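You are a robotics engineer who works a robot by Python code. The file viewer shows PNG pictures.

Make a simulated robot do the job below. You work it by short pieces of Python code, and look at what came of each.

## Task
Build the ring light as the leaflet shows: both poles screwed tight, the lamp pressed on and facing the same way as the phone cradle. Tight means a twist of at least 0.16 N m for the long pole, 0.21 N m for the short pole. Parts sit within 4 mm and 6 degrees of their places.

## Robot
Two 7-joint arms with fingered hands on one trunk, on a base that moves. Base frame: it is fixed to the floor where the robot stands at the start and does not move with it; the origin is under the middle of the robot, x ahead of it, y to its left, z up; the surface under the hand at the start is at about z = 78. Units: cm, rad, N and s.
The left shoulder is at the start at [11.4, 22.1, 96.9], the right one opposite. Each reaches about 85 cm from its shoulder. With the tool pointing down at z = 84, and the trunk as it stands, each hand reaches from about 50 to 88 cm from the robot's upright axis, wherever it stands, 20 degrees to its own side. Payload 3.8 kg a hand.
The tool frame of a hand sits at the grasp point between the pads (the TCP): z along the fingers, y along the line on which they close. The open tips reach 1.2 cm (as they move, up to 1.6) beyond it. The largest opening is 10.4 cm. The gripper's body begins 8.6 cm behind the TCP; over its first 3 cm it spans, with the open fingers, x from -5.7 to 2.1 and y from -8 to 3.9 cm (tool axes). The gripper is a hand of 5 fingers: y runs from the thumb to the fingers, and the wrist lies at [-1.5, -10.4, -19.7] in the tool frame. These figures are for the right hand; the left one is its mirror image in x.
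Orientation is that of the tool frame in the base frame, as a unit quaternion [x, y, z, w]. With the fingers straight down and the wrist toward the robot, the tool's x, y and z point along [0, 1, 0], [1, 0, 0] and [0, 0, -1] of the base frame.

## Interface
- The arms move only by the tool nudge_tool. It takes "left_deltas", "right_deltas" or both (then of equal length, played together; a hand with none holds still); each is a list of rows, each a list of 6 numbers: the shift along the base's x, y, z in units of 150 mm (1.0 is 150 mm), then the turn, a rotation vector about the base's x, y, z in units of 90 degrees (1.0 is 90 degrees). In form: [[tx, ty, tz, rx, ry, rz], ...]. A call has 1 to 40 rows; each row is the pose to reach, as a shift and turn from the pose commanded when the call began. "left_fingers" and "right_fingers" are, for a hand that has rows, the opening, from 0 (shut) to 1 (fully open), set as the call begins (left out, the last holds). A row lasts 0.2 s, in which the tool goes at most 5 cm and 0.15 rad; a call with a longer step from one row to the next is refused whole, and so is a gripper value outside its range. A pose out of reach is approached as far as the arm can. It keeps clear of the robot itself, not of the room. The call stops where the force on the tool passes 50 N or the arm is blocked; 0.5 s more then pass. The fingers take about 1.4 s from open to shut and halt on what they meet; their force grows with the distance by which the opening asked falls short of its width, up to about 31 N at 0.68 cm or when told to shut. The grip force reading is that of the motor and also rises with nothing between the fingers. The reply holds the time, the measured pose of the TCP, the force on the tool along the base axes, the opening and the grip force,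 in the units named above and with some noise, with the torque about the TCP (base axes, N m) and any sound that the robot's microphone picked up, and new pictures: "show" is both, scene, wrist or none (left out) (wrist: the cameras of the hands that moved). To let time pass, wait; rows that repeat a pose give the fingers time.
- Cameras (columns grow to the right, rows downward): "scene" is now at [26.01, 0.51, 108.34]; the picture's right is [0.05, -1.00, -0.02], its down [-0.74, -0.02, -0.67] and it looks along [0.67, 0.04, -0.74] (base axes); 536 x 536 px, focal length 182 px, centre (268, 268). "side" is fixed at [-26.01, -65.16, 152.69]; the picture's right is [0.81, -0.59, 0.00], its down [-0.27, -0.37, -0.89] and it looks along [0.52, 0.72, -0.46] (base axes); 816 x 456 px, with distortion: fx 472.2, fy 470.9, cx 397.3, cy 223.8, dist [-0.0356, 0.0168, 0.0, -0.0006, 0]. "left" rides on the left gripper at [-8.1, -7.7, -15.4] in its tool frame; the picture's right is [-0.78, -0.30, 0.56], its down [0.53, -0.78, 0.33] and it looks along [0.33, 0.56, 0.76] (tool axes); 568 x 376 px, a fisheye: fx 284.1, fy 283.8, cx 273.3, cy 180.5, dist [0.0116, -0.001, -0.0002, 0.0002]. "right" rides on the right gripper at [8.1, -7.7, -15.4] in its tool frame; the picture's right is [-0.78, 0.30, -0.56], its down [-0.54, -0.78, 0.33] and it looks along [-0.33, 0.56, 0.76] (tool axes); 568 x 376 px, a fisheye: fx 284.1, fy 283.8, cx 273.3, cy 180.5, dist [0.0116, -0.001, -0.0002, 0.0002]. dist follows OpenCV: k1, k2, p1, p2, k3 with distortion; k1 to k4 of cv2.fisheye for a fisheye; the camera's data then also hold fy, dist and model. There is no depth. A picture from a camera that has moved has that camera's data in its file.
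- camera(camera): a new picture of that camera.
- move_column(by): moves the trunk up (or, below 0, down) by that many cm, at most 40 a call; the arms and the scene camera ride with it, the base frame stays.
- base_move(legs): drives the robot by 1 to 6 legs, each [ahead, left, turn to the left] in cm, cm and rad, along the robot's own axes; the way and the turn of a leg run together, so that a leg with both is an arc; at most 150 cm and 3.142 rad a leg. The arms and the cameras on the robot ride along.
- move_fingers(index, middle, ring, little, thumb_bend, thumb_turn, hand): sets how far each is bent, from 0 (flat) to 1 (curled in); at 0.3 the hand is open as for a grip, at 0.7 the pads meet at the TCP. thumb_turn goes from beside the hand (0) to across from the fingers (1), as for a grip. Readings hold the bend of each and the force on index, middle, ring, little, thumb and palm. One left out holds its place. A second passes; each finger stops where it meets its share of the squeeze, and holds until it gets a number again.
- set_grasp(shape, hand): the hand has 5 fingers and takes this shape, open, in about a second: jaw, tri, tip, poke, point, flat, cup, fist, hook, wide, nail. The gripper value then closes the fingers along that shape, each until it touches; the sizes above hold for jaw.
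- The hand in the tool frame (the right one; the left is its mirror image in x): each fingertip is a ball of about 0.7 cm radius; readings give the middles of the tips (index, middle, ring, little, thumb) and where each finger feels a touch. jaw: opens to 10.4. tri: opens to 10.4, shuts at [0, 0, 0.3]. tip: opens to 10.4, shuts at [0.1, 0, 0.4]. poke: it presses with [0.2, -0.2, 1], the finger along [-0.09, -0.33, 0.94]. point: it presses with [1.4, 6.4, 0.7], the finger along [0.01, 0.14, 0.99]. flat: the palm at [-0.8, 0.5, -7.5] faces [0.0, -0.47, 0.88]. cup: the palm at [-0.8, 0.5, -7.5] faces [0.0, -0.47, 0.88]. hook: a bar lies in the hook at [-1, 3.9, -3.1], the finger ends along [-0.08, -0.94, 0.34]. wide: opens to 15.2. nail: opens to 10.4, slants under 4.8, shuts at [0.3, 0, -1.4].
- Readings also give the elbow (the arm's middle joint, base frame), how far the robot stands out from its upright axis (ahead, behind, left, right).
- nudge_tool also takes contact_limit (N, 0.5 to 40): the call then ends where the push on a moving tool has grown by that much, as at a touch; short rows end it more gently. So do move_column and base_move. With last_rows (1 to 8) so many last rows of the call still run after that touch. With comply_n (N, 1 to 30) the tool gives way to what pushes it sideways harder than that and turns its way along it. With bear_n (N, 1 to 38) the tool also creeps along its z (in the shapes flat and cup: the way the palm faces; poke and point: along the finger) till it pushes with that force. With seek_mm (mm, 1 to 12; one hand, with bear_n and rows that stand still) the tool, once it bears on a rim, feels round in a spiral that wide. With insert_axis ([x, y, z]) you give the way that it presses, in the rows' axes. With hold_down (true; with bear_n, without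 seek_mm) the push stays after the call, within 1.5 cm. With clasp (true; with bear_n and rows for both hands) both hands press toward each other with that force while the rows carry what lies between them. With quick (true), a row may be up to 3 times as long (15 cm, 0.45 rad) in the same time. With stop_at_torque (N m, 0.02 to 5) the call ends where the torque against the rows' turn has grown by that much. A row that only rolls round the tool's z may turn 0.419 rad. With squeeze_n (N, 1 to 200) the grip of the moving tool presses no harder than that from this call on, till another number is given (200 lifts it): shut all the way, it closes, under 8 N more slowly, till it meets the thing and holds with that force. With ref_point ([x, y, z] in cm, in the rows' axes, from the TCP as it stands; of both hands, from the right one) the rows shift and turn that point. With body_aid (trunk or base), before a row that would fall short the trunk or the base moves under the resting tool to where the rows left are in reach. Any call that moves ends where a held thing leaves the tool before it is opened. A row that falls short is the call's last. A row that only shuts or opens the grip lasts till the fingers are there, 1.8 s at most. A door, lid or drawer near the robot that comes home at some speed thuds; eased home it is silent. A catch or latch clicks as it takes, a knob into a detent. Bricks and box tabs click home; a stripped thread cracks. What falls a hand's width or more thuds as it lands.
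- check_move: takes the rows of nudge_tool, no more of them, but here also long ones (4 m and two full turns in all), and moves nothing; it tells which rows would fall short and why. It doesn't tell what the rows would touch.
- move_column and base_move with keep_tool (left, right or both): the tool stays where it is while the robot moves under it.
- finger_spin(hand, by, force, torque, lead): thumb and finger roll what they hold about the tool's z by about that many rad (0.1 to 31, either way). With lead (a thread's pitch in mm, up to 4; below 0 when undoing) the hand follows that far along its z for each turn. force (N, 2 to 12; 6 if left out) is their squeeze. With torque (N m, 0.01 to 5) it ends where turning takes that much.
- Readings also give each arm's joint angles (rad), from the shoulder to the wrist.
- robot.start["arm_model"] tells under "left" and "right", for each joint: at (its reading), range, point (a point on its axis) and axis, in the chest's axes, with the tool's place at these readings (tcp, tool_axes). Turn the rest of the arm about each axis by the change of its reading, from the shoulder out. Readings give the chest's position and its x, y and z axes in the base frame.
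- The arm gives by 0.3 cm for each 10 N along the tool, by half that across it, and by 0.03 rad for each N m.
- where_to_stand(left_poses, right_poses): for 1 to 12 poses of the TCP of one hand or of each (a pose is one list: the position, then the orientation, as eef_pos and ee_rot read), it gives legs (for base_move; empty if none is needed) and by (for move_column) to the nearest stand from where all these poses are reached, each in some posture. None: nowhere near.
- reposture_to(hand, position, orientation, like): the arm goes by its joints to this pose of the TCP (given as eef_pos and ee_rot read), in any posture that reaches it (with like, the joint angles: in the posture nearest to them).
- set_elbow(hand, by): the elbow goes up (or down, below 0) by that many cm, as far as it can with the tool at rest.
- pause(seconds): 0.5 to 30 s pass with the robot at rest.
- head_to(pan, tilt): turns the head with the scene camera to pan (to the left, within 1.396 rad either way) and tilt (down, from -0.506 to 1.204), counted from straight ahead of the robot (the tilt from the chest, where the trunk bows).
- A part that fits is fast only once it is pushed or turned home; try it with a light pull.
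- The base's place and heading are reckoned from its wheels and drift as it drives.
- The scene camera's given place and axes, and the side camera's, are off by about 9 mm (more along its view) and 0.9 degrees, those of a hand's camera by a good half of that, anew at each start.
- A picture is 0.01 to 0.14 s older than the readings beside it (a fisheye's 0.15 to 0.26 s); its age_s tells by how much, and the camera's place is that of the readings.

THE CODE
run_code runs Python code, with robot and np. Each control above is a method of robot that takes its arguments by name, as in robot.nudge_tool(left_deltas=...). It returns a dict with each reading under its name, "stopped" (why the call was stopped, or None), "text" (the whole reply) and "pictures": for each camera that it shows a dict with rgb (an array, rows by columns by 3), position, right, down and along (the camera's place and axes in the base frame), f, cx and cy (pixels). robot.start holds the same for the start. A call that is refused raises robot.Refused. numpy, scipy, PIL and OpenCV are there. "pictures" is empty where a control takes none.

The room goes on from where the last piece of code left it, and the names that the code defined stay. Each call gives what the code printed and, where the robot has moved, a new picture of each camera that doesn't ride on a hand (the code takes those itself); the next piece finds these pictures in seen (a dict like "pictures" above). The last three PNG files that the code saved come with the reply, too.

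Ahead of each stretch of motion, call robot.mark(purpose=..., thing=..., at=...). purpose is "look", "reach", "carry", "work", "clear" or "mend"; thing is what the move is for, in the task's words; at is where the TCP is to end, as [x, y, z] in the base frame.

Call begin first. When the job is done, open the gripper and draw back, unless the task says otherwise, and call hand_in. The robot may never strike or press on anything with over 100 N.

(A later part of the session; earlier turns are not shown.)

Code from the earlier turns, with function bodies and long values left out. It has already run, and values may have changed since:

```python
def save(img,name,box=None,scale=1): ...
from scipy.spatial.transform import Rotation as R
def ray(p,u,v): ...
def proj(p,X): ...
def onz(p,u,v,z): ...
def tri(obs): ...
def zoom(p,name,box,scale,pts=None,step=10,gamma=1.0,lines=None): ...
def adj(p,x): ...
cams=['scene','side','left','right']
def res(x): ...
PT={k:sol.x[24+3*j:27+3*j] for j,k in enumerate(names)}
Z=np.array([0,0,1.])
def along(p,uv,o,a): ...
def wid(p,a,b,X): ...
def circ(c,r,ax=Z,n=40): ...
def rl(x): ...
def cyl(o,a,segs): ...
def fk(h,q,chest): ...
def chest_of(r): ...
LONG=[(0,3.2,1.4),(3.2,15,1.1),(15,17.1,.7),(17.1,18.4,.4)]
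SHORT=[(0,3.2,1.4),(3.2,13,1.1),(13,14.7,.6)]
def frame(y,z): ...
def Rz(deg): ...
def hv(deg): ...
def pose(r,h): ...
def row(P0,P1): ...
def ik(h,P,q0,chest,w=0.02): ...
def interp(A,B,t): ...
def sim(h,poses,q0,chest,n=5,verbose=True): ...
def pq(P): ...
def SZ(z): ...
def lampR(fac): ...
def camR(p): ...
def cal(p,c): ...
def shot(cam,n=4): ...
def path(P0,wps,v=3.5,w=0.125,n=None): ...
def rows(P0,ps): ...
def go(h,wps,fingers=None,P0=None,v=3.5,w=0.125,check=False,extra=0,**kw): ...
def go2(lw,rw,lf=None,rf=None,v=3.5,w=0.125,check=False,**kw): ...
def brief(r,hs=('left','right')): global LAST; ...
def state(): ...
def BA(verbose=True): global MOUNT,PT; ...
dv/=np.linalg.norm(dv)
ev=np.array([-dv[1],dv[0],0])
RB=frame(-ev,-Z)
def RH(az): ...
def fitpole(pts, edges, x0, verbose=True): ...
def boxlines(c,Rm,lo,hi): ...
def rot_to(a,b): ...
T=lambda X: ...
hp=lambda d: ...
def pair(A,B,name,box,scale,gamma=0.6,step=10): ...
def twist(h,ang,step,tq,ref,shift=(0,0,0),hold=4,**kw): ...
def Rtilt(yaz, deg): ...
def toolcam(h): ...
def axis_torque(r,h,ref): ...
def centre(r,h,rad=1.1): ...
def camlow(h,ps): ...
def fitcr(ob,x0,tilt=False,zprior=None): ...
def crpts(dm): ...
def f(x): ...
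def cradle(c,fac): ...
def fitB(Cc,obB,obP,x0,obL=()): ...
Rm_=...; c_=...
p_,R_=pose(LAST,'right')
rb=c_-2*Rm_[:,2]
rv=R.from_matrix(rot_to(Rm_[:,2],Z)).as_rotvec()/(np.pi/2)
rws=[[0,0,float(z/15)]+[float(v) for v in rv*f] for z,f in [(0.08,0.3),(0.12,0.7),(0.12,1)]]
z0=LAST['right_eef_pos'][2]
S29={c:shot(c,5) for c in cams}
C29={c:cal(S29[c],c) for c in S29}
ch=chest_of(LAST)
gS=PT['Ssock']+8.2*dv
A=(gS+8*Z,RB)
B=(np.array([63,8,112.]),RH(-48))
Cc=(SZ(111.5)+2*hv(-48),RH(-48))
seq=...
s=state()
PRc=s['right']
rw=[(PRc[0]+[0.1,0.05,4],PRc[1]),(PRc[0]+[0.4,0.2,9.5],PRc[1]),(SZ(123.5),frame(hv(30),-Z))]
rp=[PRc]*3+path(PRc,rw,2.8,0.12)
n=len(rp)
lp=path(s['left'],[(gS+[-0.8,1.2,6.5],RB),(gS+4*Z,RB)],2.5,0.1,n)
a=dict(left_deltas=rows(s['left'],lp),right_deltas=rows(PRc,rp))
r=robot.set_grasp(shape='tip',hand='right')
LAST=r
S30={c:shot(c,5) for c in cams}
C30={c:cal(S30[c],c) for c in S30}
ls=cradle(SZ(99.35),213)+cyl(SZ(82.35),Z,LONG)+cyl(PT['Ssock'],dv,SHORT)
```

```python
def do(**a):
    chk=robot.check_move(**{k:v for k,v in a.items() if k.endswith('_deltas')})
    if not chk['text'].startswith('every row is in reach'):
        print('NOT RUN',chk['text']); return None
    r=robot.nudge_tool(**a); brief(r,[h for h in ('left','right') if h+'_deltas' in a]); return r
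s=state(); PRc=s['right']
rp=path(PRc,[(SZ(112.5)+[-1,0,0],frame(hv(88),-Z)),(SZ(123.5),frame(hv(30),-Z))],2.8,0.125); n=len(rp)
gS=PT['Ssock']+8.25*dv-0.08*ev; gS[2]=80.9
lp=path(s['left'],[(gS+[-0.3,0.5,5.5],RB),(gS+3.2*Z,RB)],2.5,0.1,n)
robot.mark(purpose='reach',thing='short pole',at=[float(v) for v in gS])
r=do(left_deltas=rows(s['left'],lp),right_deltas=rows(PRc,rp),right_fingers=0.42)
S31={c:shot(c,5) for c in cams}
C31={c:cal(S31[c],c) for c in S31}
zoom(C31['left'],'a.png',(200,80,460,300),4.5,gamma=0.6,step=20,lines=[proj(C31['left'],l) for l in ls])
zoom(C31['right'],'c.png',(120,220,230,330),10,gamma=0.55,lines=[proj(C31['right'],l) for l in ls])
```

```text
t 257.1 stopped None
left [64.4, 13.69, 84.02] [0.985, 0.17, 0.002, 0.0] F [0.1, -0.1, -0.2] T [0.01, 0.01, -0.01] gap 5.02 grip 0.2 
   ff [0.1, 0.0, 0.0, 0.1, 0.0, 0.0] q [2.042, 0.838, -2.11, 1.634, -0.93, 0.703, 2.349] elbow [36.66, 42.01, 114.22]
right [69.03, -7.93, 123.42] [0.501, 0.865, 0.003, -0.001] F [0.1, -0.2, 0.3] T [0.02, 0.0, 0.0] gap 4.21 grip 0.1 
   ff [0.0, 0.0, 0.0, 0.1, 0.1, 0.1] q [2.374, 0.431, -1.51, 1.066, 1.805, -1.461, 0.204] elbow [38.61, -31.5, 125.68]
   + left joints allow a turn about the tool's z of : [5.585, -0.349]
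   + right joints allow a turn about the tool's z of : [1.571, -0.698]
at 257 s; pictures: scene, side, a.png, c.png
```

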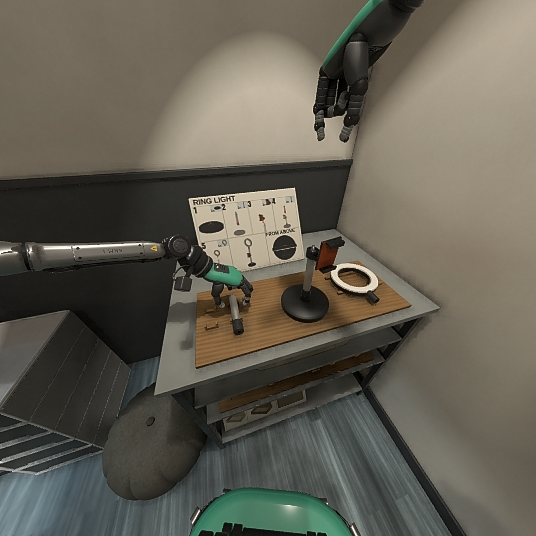

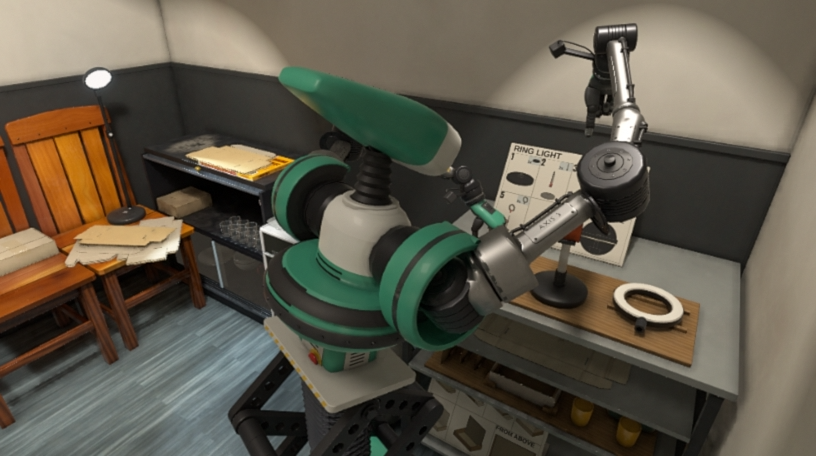

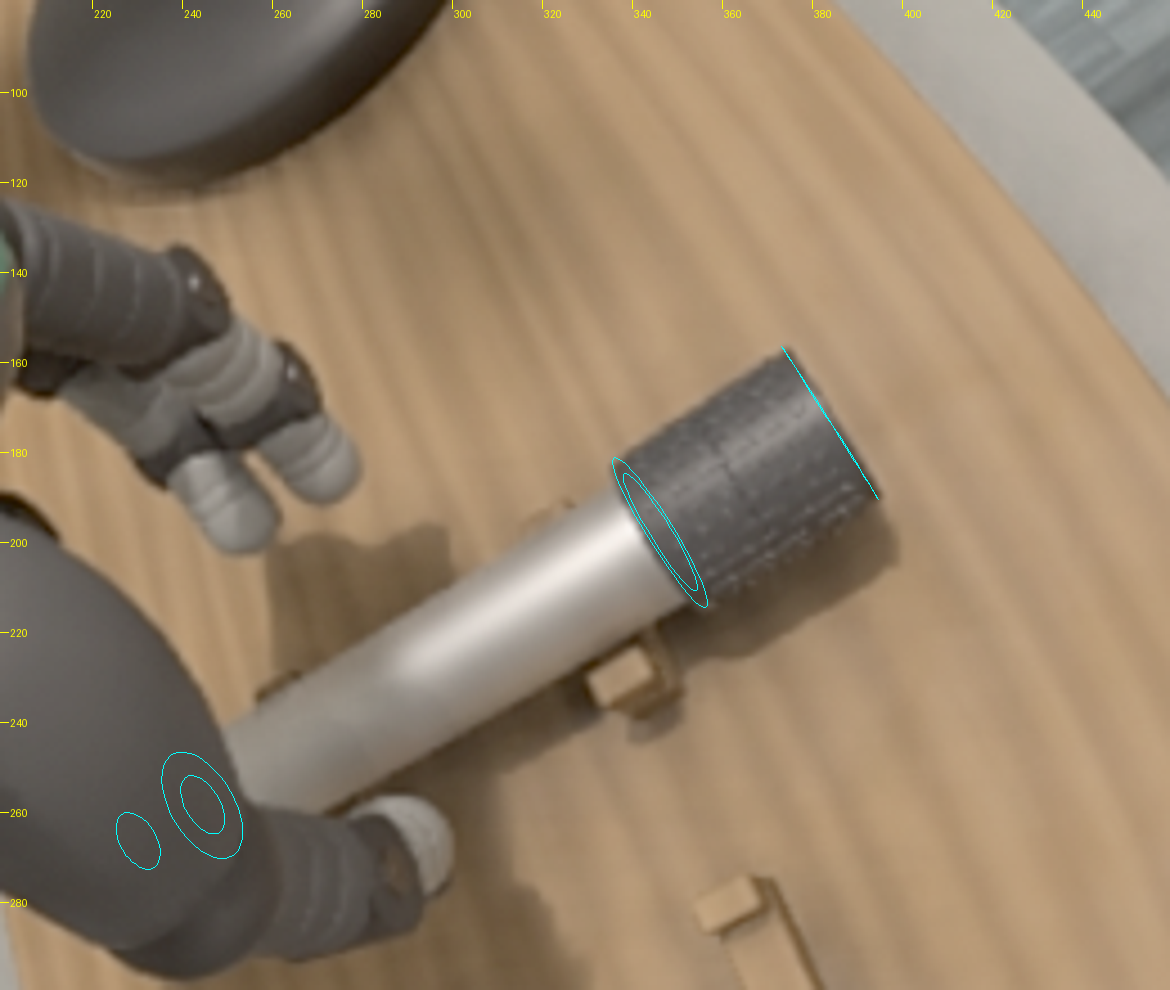

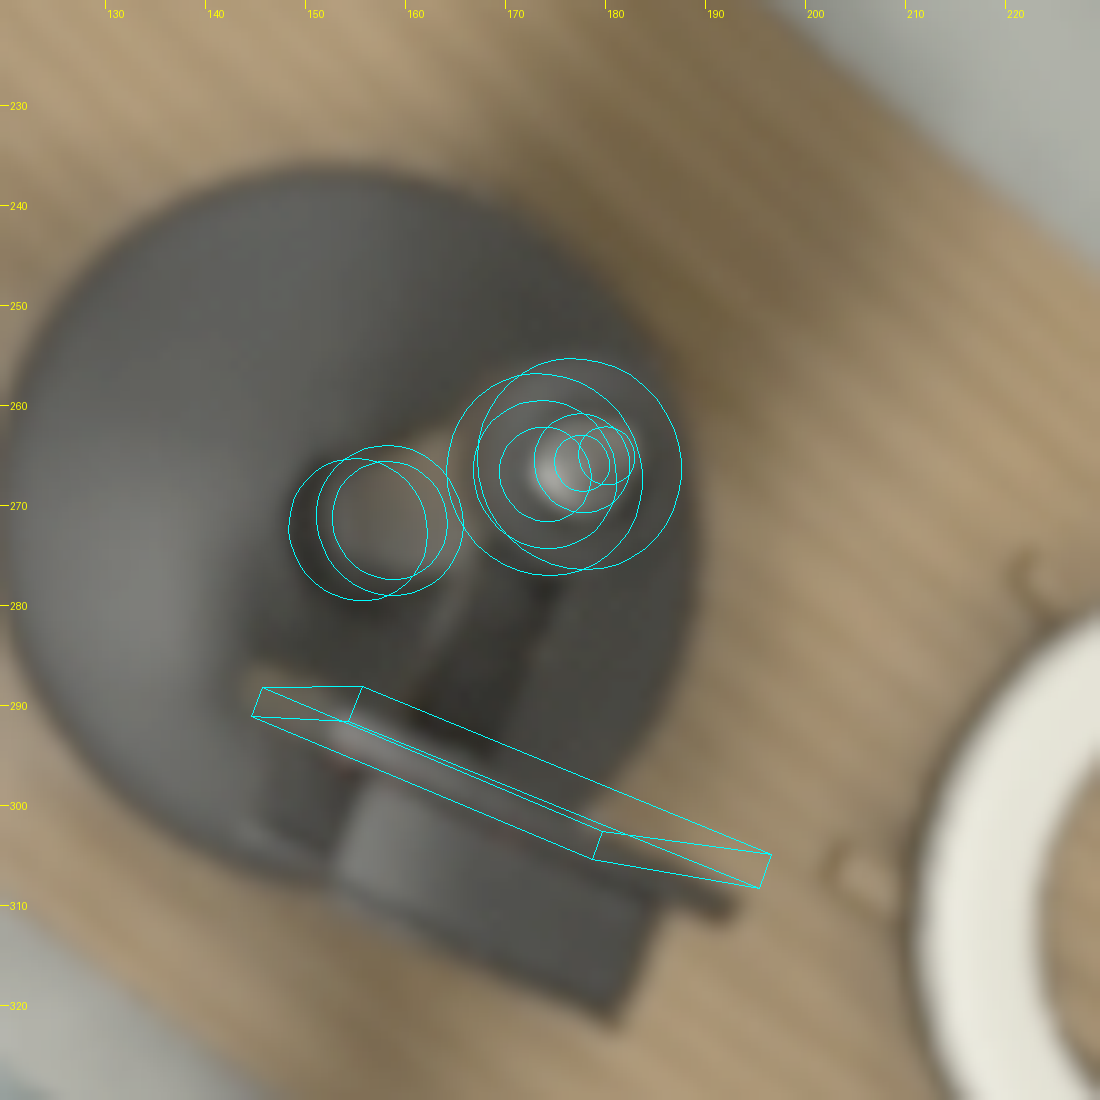

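```python
gS=PT['Ssock']+8.35*dv; gS[2]=80.9
r=go('left',[(gS,RB)],v=1.2,contact_limit=6)
if r['stopped'] is None:
    r=robot.nudge_tool(left_deltas=[[0]*6],left_fingers=0); brief(r,('left',)); print(r['left_fingertips'])
S32={c:shot(c,3) for c in ['left']}
C32={c:cal(S32[c],c) for c in S32}
zoom(C32['left'],'a.png',(200,80,460,300),4,gamma=0.6,step=20,lines=[proj(C32['left'],l) for l in ls])
```

```text
t 259.0 stopped None
left [64.2, 13.63, 80.69] [0.985, 0.175, 0.001, 0.0] F [0.0, 0.3, 0.2] T [0.0, 0.02, 0.0] gap 5.02 grip 0.1 
   ff [0.0, 0.0, 0.0, 0.1, 0.1, 0.1] q [1.981, 0.826, -2.122, 1.62, -0.946, 0.644, 2.332] elbow [37.24, 41.93, 113.14]
   + left joints allow a turn about the tool's z of : [5.585, -0.349]
t 260.9 stopped None
left [64.21, 13.61, 80.68] [0.985, 0.175, 0.001, 0.0] F [0.2, 0.1, 0.4] T [0.05, -0.05, 0.04] gap 1.0 grip 31.0 
   ff [5.5, 0.1, 0.6, 0.0, 7.8, 0.0] q [1.981, 0.826, -2.124, 1.62, -0.946, 0.644, 2.332] elbow [37.24, 41.93, 113.14]
   + left_mean force : [-0.01, -0.15, 0.04]
   + left_touch : [[-0.9, 0.98, -1.42], None, [2.9, 0.76, -3.1], None, [-0.18, -0.64, -0.91]]
   + right_mean force : [0.01, 0.01, -0.08]
   + left joints allow a turn about the tool's z of : [5.585, -0.349]
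[[-0.83, 0.46, 0.25], [0.88, 0.27, 0.02], [2.52, -0.74, -5.7], [3.59, -0.82, -6.39], [-0.14, -0.55, 0.0]]
at 261 s; pictures: scene, side, a.png
```

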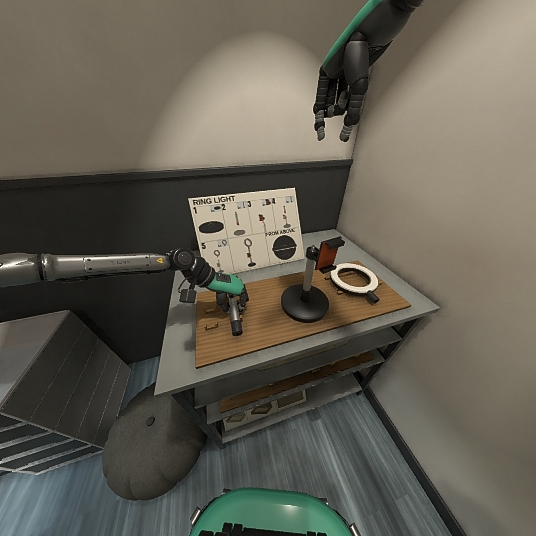

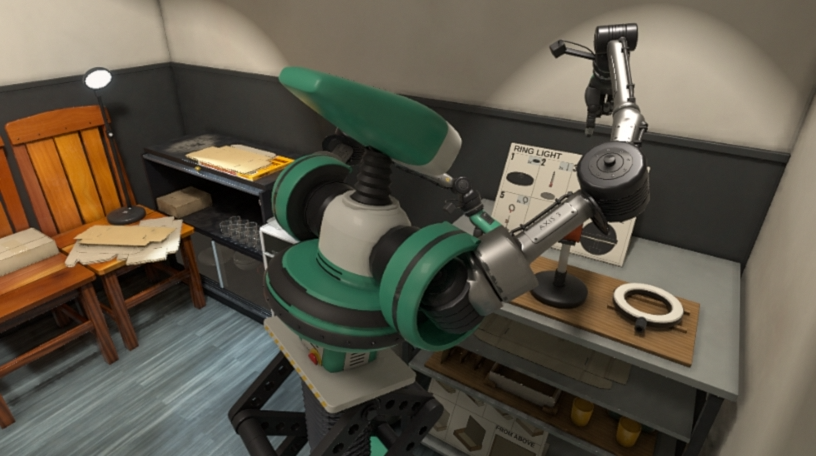

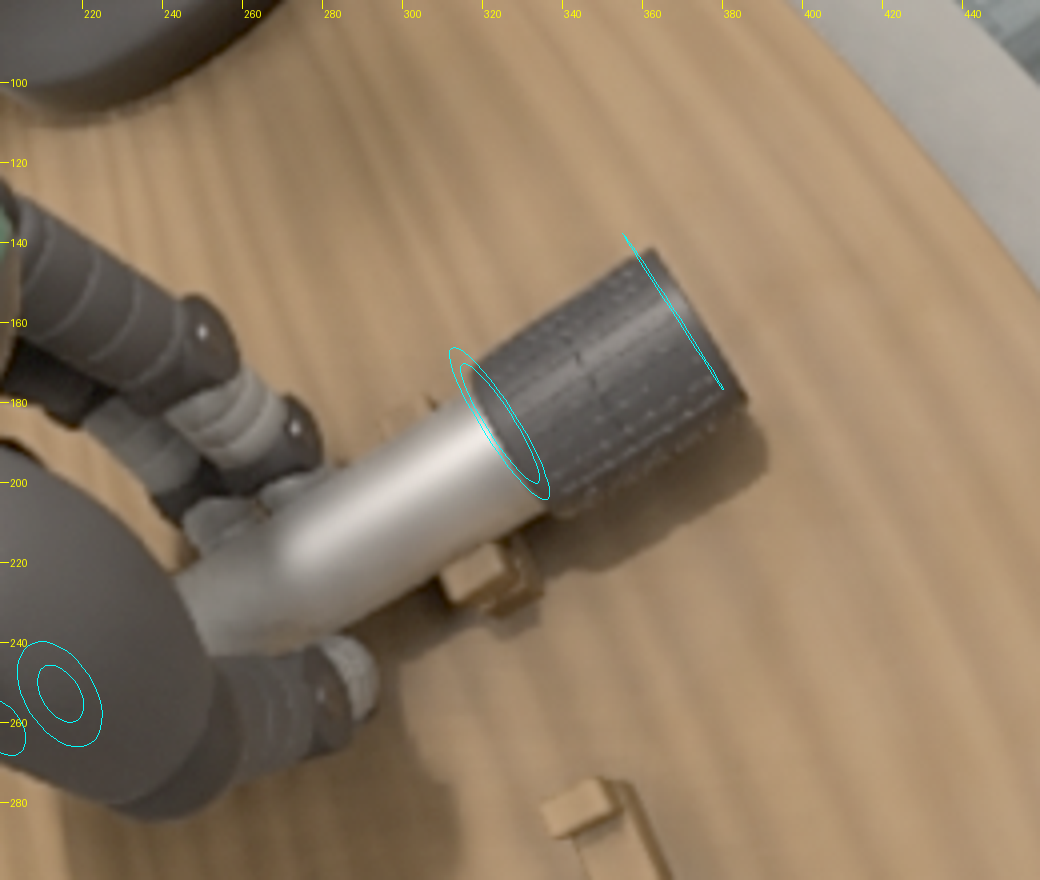

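```python
P0=state()['left']; al=-48
tg=(SZ(112.2)-1.0*hv(al),RH(al))
wps=[(P0[0]+5*Z,P0[1]),(np.array([63.5,12,97.]),interp(P0,tg,0.35)[1]),(np.array([63.5,6,109.5]),interp(P0,tg,0.92)[1]),tg]
robot.mark(purpose='carry',thing='short pole',at=[70.2,-9.4,108.6])
r=do(left_deltas=rows(P0,path(P0,wps,2.6,0.1))); print(r['left_fingertips'])
S33={c:shot(c,5) for c in cams}
C33={c:cal(S33[c],c) for c in S33}
p5,R5=pose(r,'left')
ls=cyl(p5-8.7*R5[:,0]-2*R5[:,2],R5[:,0],SHORT)+cyl(SZ(82.35),Z,LONG)[4:]+cradle(SZ(99.35),213)
zoom(C33['left'],'a.png',(270,70,500,260),5.5,gamma=0.5,lines=[proj(C33['left'],l) for l in ls[:4]])
zoom(C33['scene'],'b.png',(270,155,350,275),9,gamma=0.6,lines=[proj(C33['scene'],l) for l in ls[:6]])
zoom(C33['right'],'c.png',(140,205,240,305),10,gamma=0.6,lines=[proj(C33['right'],l) for l in ls[3:6]])
```

```text
t 267.0 stopped None
left [68.32, -7.09, 112.41] [0.646, -0.286, 0.647, 0.286] F [-0.1, -0.2, 0.0] T [-0.01, 0.01, 0.0] gap 0.22 grip 31.0 
   ff [18.3, 5.0, 2.8, 0.0, 14.3, 0.0] q [1.681, 0.672, -1.337, 1.59, -0.335, 0.6, 0.321] elbow [40.55, 38.14, 108.33]
   + left_touch : [[-0.85, 1.14, -1.98], [1.04, 1.19, -1.45], [2.85, 0.48, -3.82], None, [-0.13, -0.92, -2.14]]
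   + left joints allow a turn about the tool's z of : [3.491, -2.094]
[[-0.88, 0.41, 0.46], [0.85, -0.26, -0.05], [2.64, -0.49, -6.46], [3.66, -0.5, -7.14], [-0.08, -0.33, -0.14]]
at 267 s; pictures: scene, side, a.png, b.png, c.png
```

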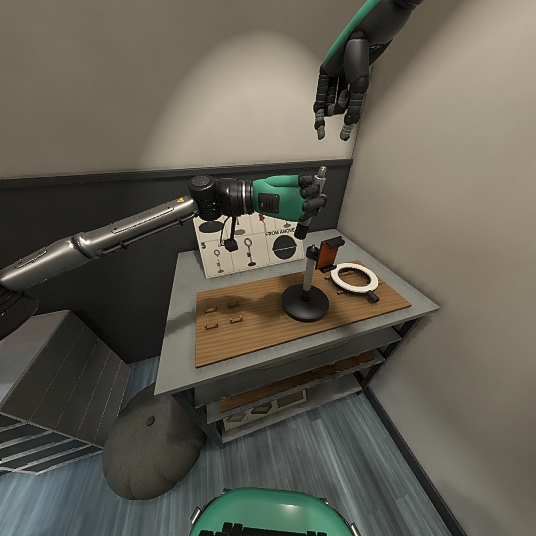

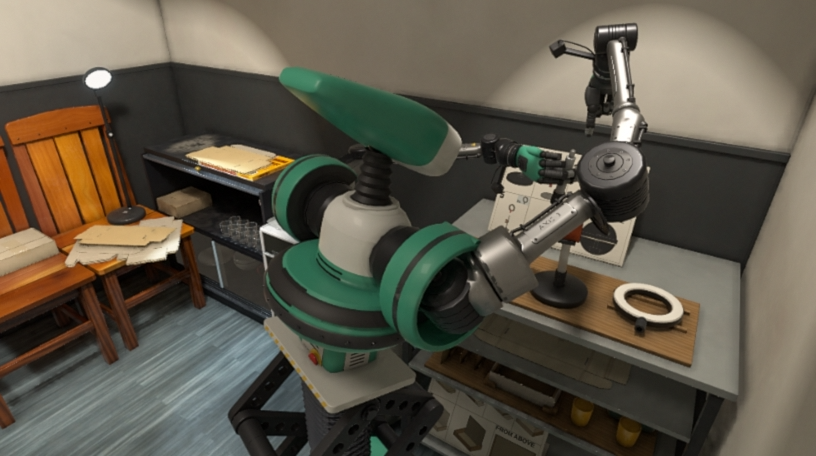

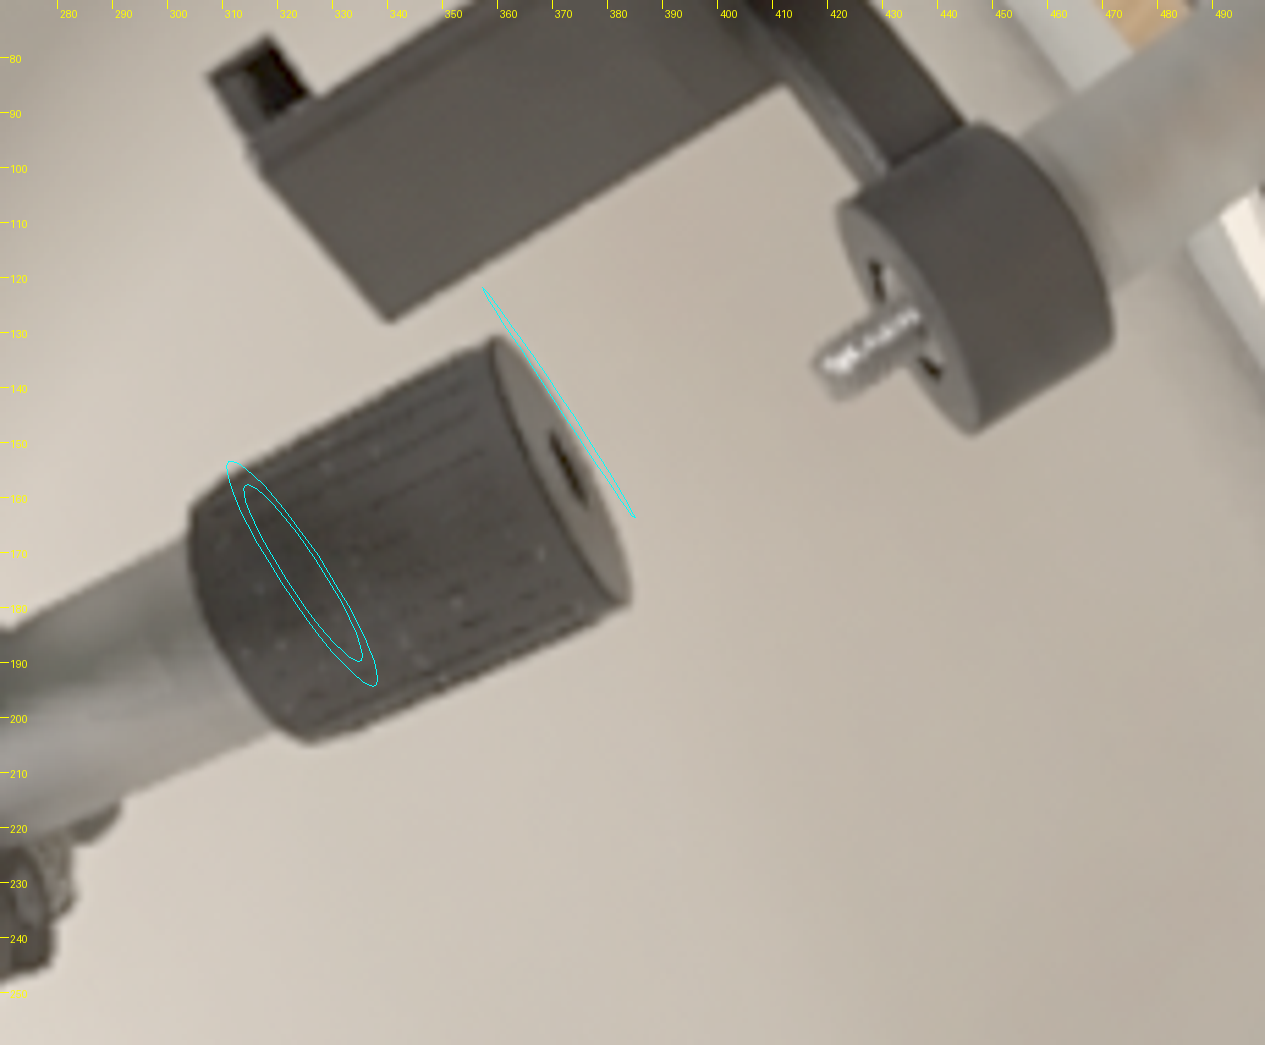

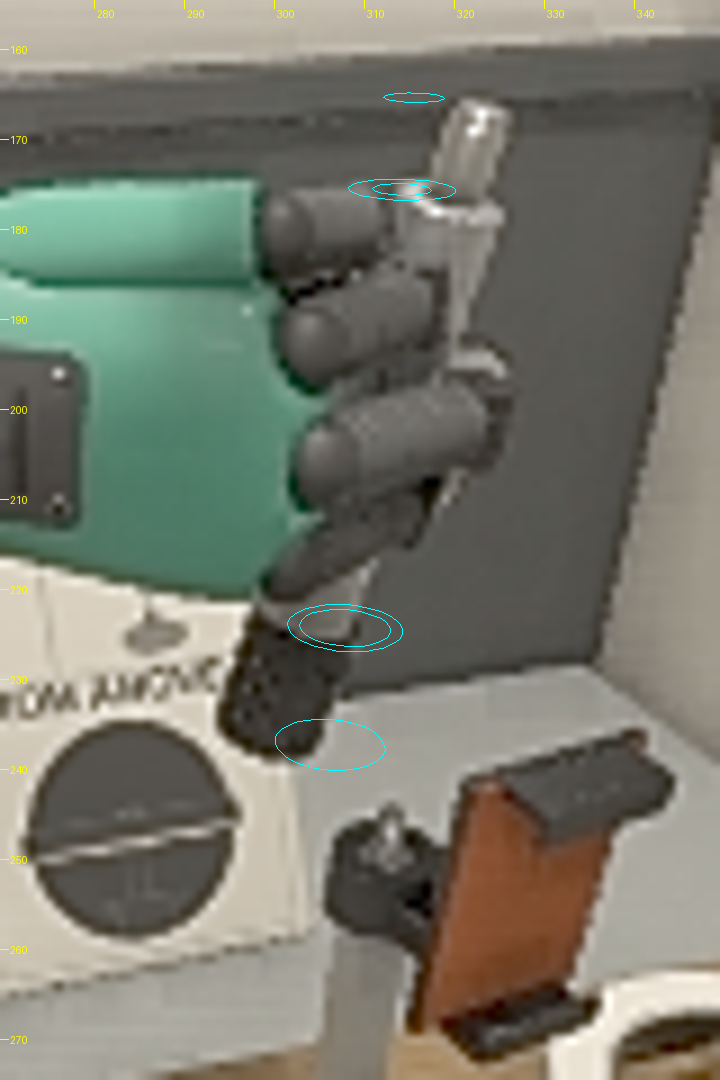

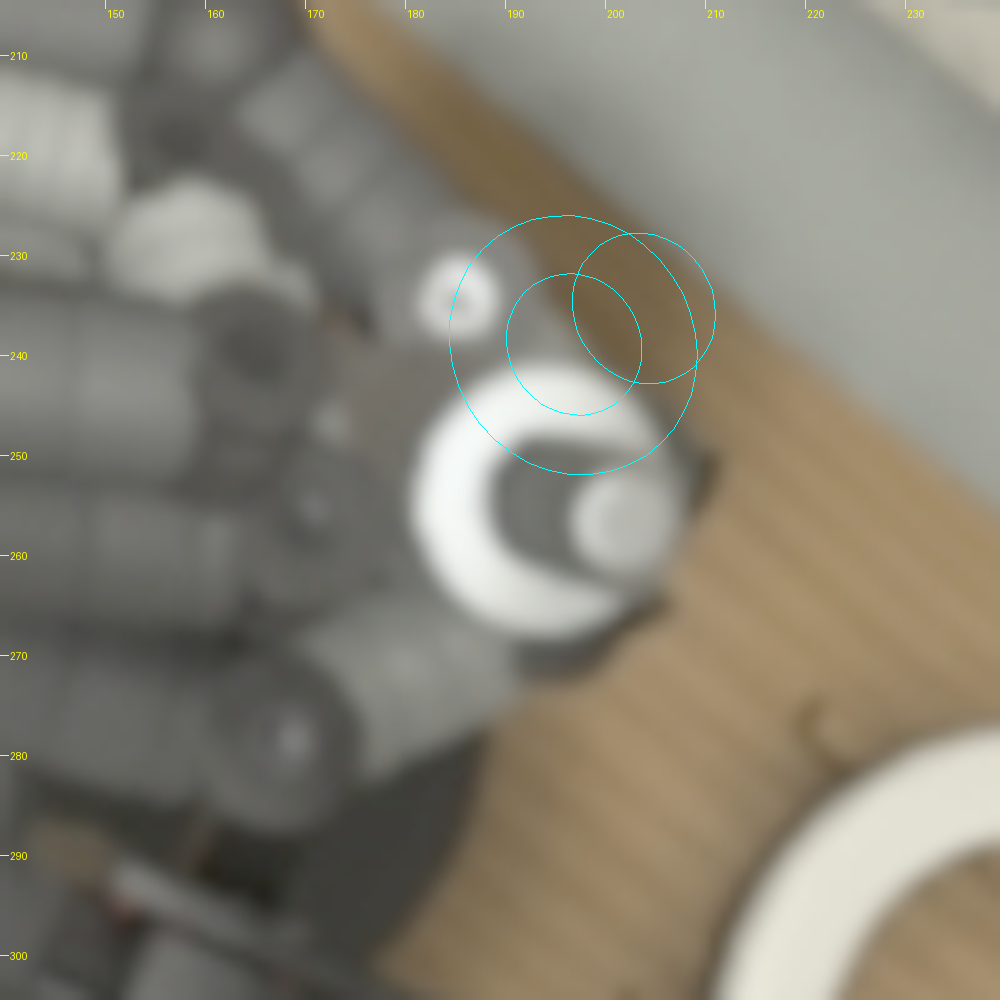

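```python
print(C33.keys())
zoom(S33['left'],'a.png',(200,60,520,300),3,gamma=0.7,step=20)
zoom(S33['scene'],'b.png',(260,140,380,290),6,gamma=0.7,step=10)
zoom(S33['side'],'c.png',(480,60,700,260),4,gamma=0.7,step=20)
```

```text
dict_keys(['scene', 'side', 'left', 'right'])
at 267 s; pictures: a.png, b.png, c.png
```

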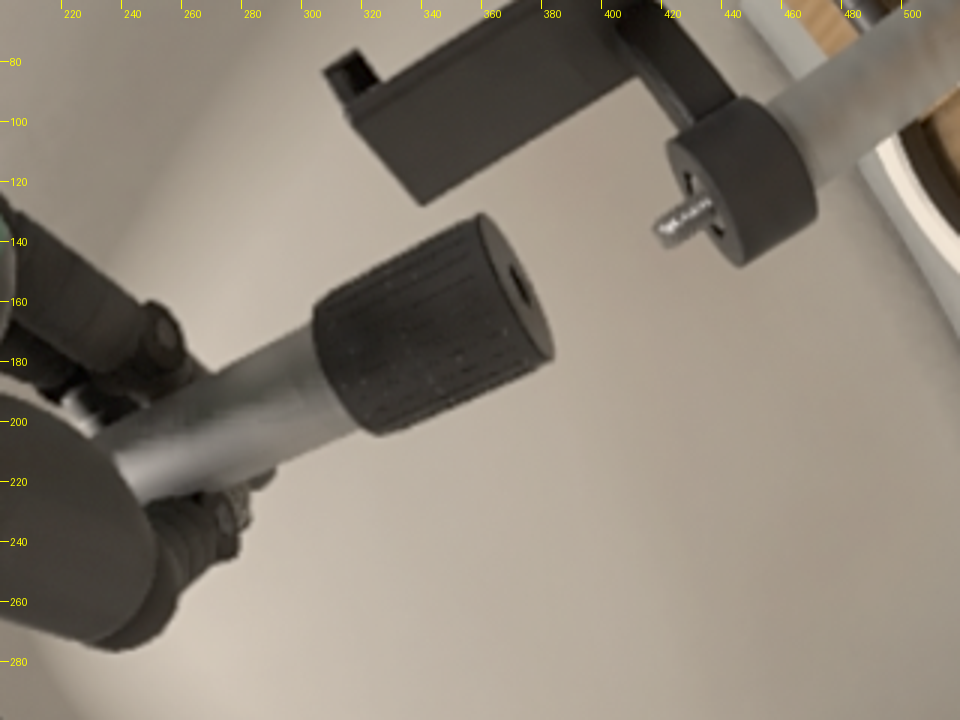

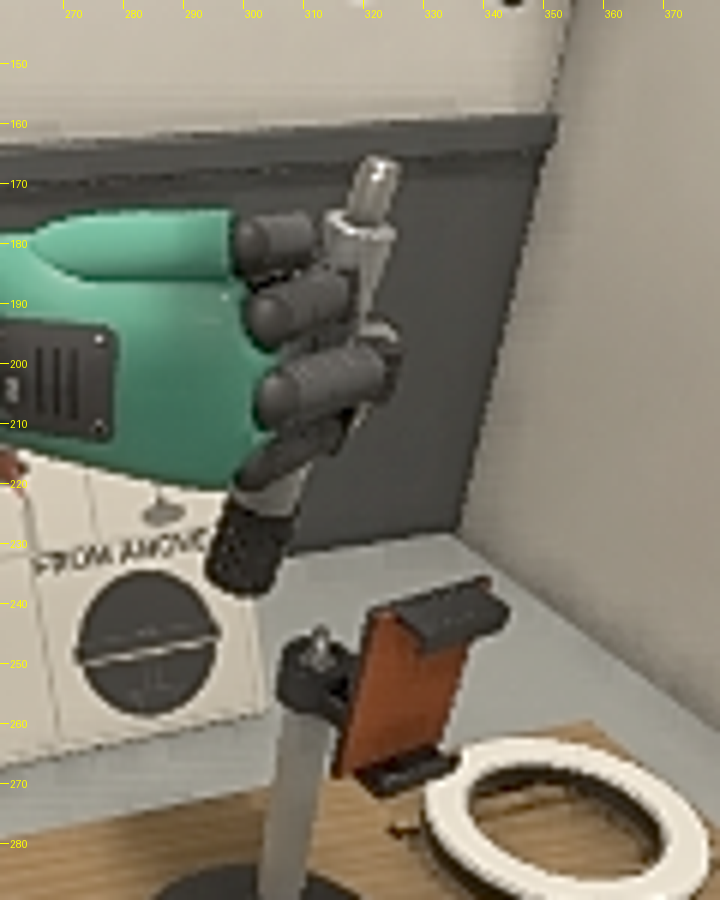

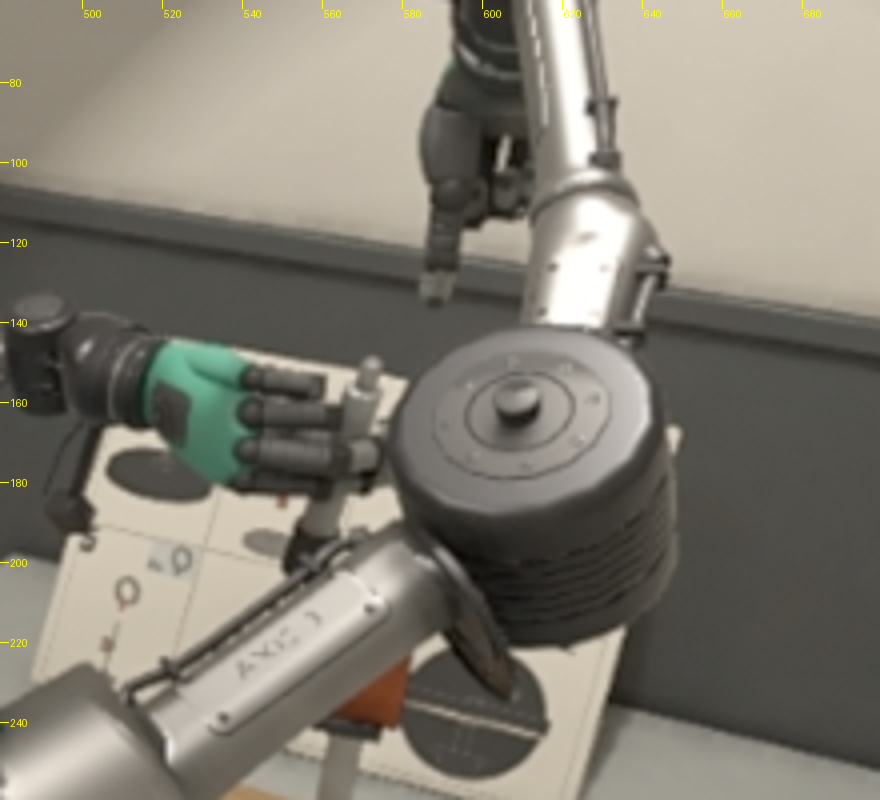

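```python
CL,CS,CR,CD=C33['left'],C33['scene'],C33['right'],C33['side']
pts=[(CL,0,(372.7,154.7),0.7),(CS,14.7,(323.0,166.5),1.0),(CS,13,(320.0,177.5),1.0),(CS,0,(299.3,235.5),1.0),(CR,13,(194,254.5),2),(CR,14.7,(201.8,256.8),2),(CD,14.7,(572.3,149.5),1.5),(CD,13,(570,156),1.5)]
edges=[(CL,1.1,(275,182),1),(CL,1.1,(303,167.5),1),(CL,1.1,(290,215),1),(CL,1.1,(318,203),1),(CL,1.375,(360,130.5),0.7),(CL,1.375,(384,179.5),0.7),(CL,1.375,(304,160),0.7),(CL,1.375,(327,204.5),0.7),(CS,1.375,(293.6,234),0.5),(CS,1.375,(305.3,236),0.5)]
o,a=fitpole(pts,edges,[68,-5,104])
print(o,a,np.degrees(np.arccos(a[2])),'tip',o+14.7*a)
print('tool',R5.T@(o-p5),R5.T@a)
print('stud',tri([(CL,420,138.5),(CS,313,244.7)]), 'collar',tri([(CL,434,127.5),(CS,312,249.5)]))
print(proj(CL,SZ(100.7)),proj(CS,SZ(100.7)),proj(CL,SZ(99.35)),proj(CS,SZ(99.35)))
zoom(S33['left'],'a.png',(200,60,520,300),3,gamma=0.7,step=20,lines=[proj(CL,l) for l in cyl(o,a,[(0,3.3,1.375),(3.3,13,1.1),(13,14.7,.6)])+cyl(SZ(97.35),Z,[(0,2,1.65),(2,3.35,.28)])])
zoom(S33['scene'],'b.png',(260,140,380,290),6,gamma=0.7,step=10,lines=[proj(CS,l) for l in cyl(o,a,[(0,3.3,1.375),(3.3,13,1.1),(13,14.7,.6)])+cyl(SZ(97.35),Z,[(0,2,1.65),(2,3.35,.28)])])
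zoom(S33['right'],'c.png',(120,160,360,340),4,gamma=0.7,step=20,lines=[proj(CR,l) for l in cyl(o,a,[(0,3.3,1.375),(3.3,13,1.1),(13,14.7,.6)])+cyl(SZ(97.35),Z,[(0,2,1.65),(2,3.35,.28)])])
print(LAST['left_touch'],LAST['left_fingertips'])
```

```text
res [ 0.2 -0.   0.4 -0.1 -0.1 -1.1  0.  -0.2  0.6 -0.4  0.5 -0.6 -0.4  0.8 -0.2  0.8 -1.1 -1.  -0.2 -0.1  0.3 -0.   0.2 -0.3 -0.1 -0.2] sd [0.028 0.08  0.034 0.006 0.009]
[ 67.236  -4.026 104.019] [-0.087 -0.193  0.977] 12.201877091508933 tip [ 65.957  -6.857 118.387]
tool [-8.387 -1.254 -3.008] [0.977 0.193 0.085]
stud (array([ 68.964,  -7.888, 100.698]), [0.07, 0.07]) collar (array([68.834, -7.803, 99.45 ]), [0.14, 0.14])
[[420.15  136.817]] [[312.997 244.499]] [[436.343 125.623]] [[312.256 249.13 ]]
[[-0.85, 1.14, -1.98], [1.04, 1.19, -1.45], [2.85, 0.48, -3.82], None, [-0.13, -0.92, -2.14]] [[-0.88, 0.41, 0.46], [0.85, -0.26, -0.05], [2.64, -0.49, -6.46], [3.66, -0.5, -7.14], [-0.08, -0.33, -0.14]]
at 267 s; pictures: a.png, b.png, c.png
```

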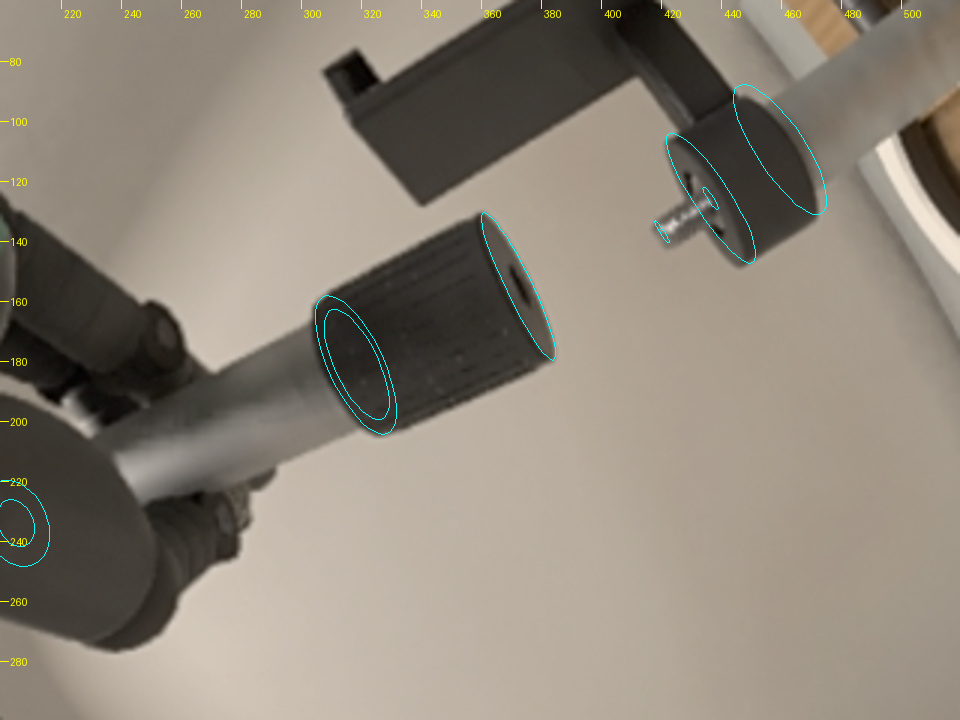

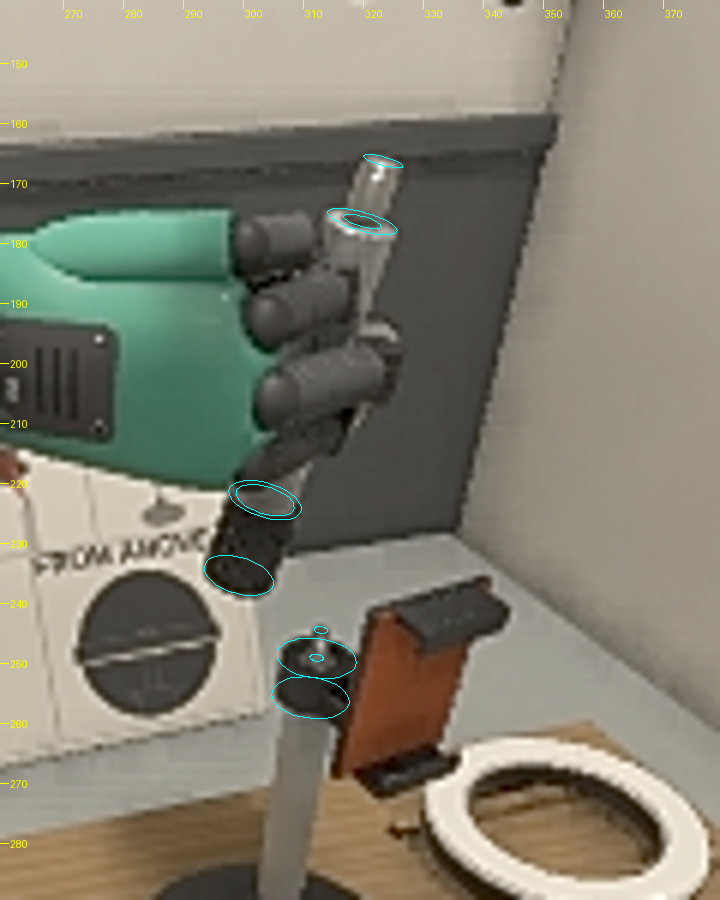

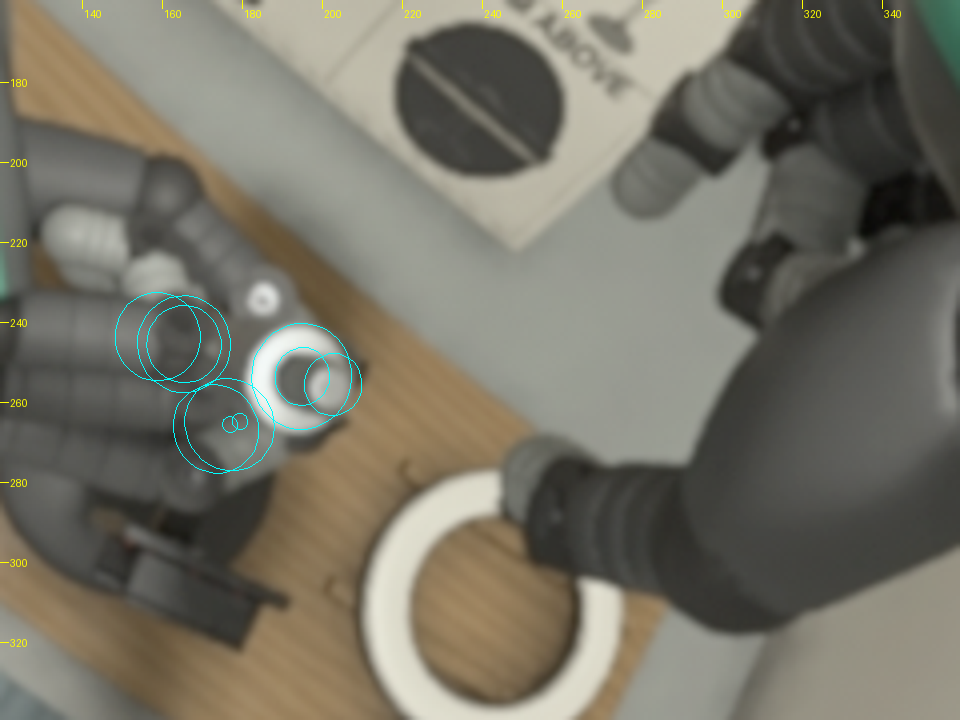

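```python
oT,aT=R5.T@(o-p5),R5.T@a
STUD=np.array([68.96,-7.88,100.7])
R6=rot_to(a,Z)@R5
p6=STUD+[0,0,0.7]-R6@oT
print(p6,R6, 'az',np.degrees(np.arctan2(R6[1,2],R6[0,2])))
go('left',[(p6,R6)],v=1.2,w=0.05,check=True)
ps=path(state()['left'],[(p6,R6)],1.2,0.05)
print([np.round(p+Rm@oT,2) for p,Rm in ps])
print(camlow('left',ps))
```

```text
[ 70.796  -9.28  110.097] [[ 0.086 -0.731  0.676]
 [ 0.193 -0.654 -0.732]
 [ 0.977  0.193  0.085]] az -47.23936776794031
7 every row is in reach
left fingertips at the last pose, as now bent (base frame): [[70.6, -10.1, 109.3], [70.9, -9.0, 110.9], [66.9, -3.8, 111.9], [66.6, -3.1, 113.0], [70.9, -9.1, 109.9]]
[array([ 67.31,  -4.19, 103.9 ]), array([ 67.54,  -4.69, 103.54]), array([ 67.91,  -5.53, 102.95]), array([ 68.29,  -6.36, 102.38]), array([ 68.66,  -7.21, 101.83]), array([ 68.89,  -7.71, 101.51]), array([ 68.96,  -7.88, 101.4 ])]
[65.192  7.276 96.346]
at 267 s; pictures: scene, side
```

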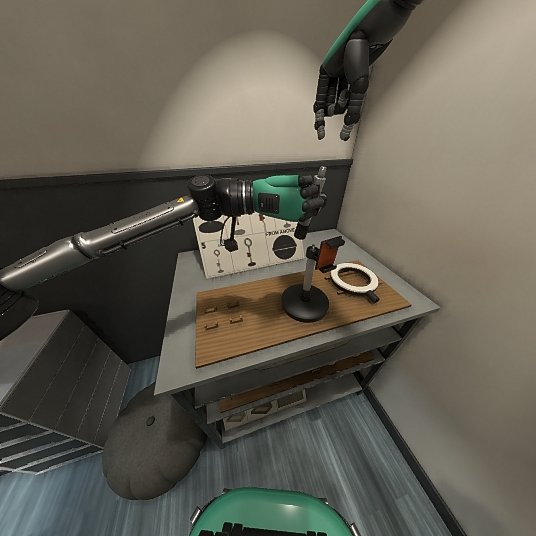

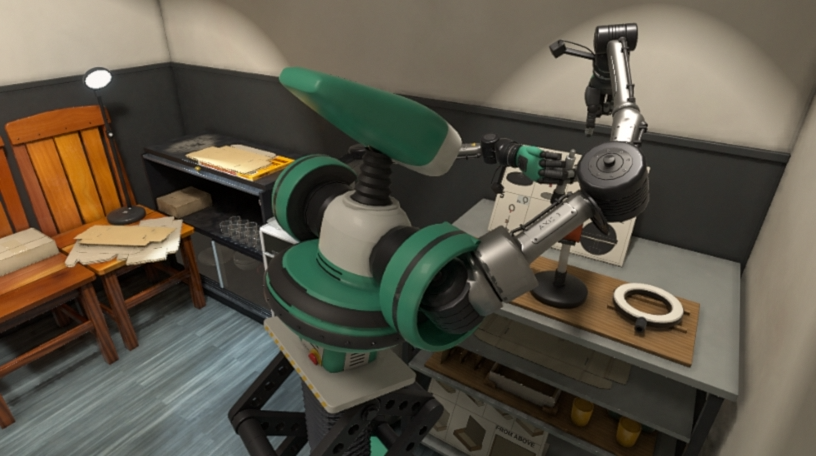

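```python
robot.mark(purpose='carry',thing='short pole',at=[float(x) for x in p6])
r=go('left',[(p6,R6)],v=1.2,w=0.05)
S34={c:shot(c,4) for c in ['scene','side','left','right']}; C34={c:cal(S34[c],c) for c in S34}
pl,Rl=pose(r,'left'); o,a=pl+Rl@oT,Rl@aT; print(o,a)
SH=[(0,3.3,1.375),(3.3,13,1.1),(13,14.7,.6)]
def ov(C): return [proj(C,l) for l in cyl(o,a,SH)+cyl(STUD-[0,0,3.35],Z,[(0,2,1.65),(2,3.35,.28)])]
print(proj(C34['left'],o),proj(C34['left'],STUD))
zoom(S34['left'],'a.png',(330,110,450,200),8,gamma=0.6,step=10)
zoom(S34['left'],'b.png',(200,60,520,300),3,gamma=0.7,step=20,lines=ov(C34['left']))
zoom(S34['scene'],'c.png',(290,170,350,280),9,gamma=0.6,step=10)
```

```text
t 268.8 stopped None
left [70.65, -9.25, 109.95] [0.642, -0.211, 0.644, 0.36] F [0.8, 0.8, 0.1] T [0.0, 0.04, 0.01] gap 0.29 grip 30.8 
   ff [17.1, 5.5, 3.2, 0.0, 14.2, 0.0] q [1.464, 0.529, -1.192, 1.449, -0.225, 0.618, 0.15] elbow [41.05, 34.28, 102.81]
   + left_touch : [[-0.9, 0.9, -2.01], [1.04, 1.3, -1.48], [2.95, 0.63, -3.71], None, [-0.2, -0.93, -2.13]]
   + left joints allow a turn about the tool's z of : [1.745, -1.92]
[ 68.851  -7.842 101.247] [-0.004 -0.     1.   ]
[[372.818 152.491]] [[383.36  149.404]]
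at 269 s; pictures: scene, side, a.png, b.png, c.png
```

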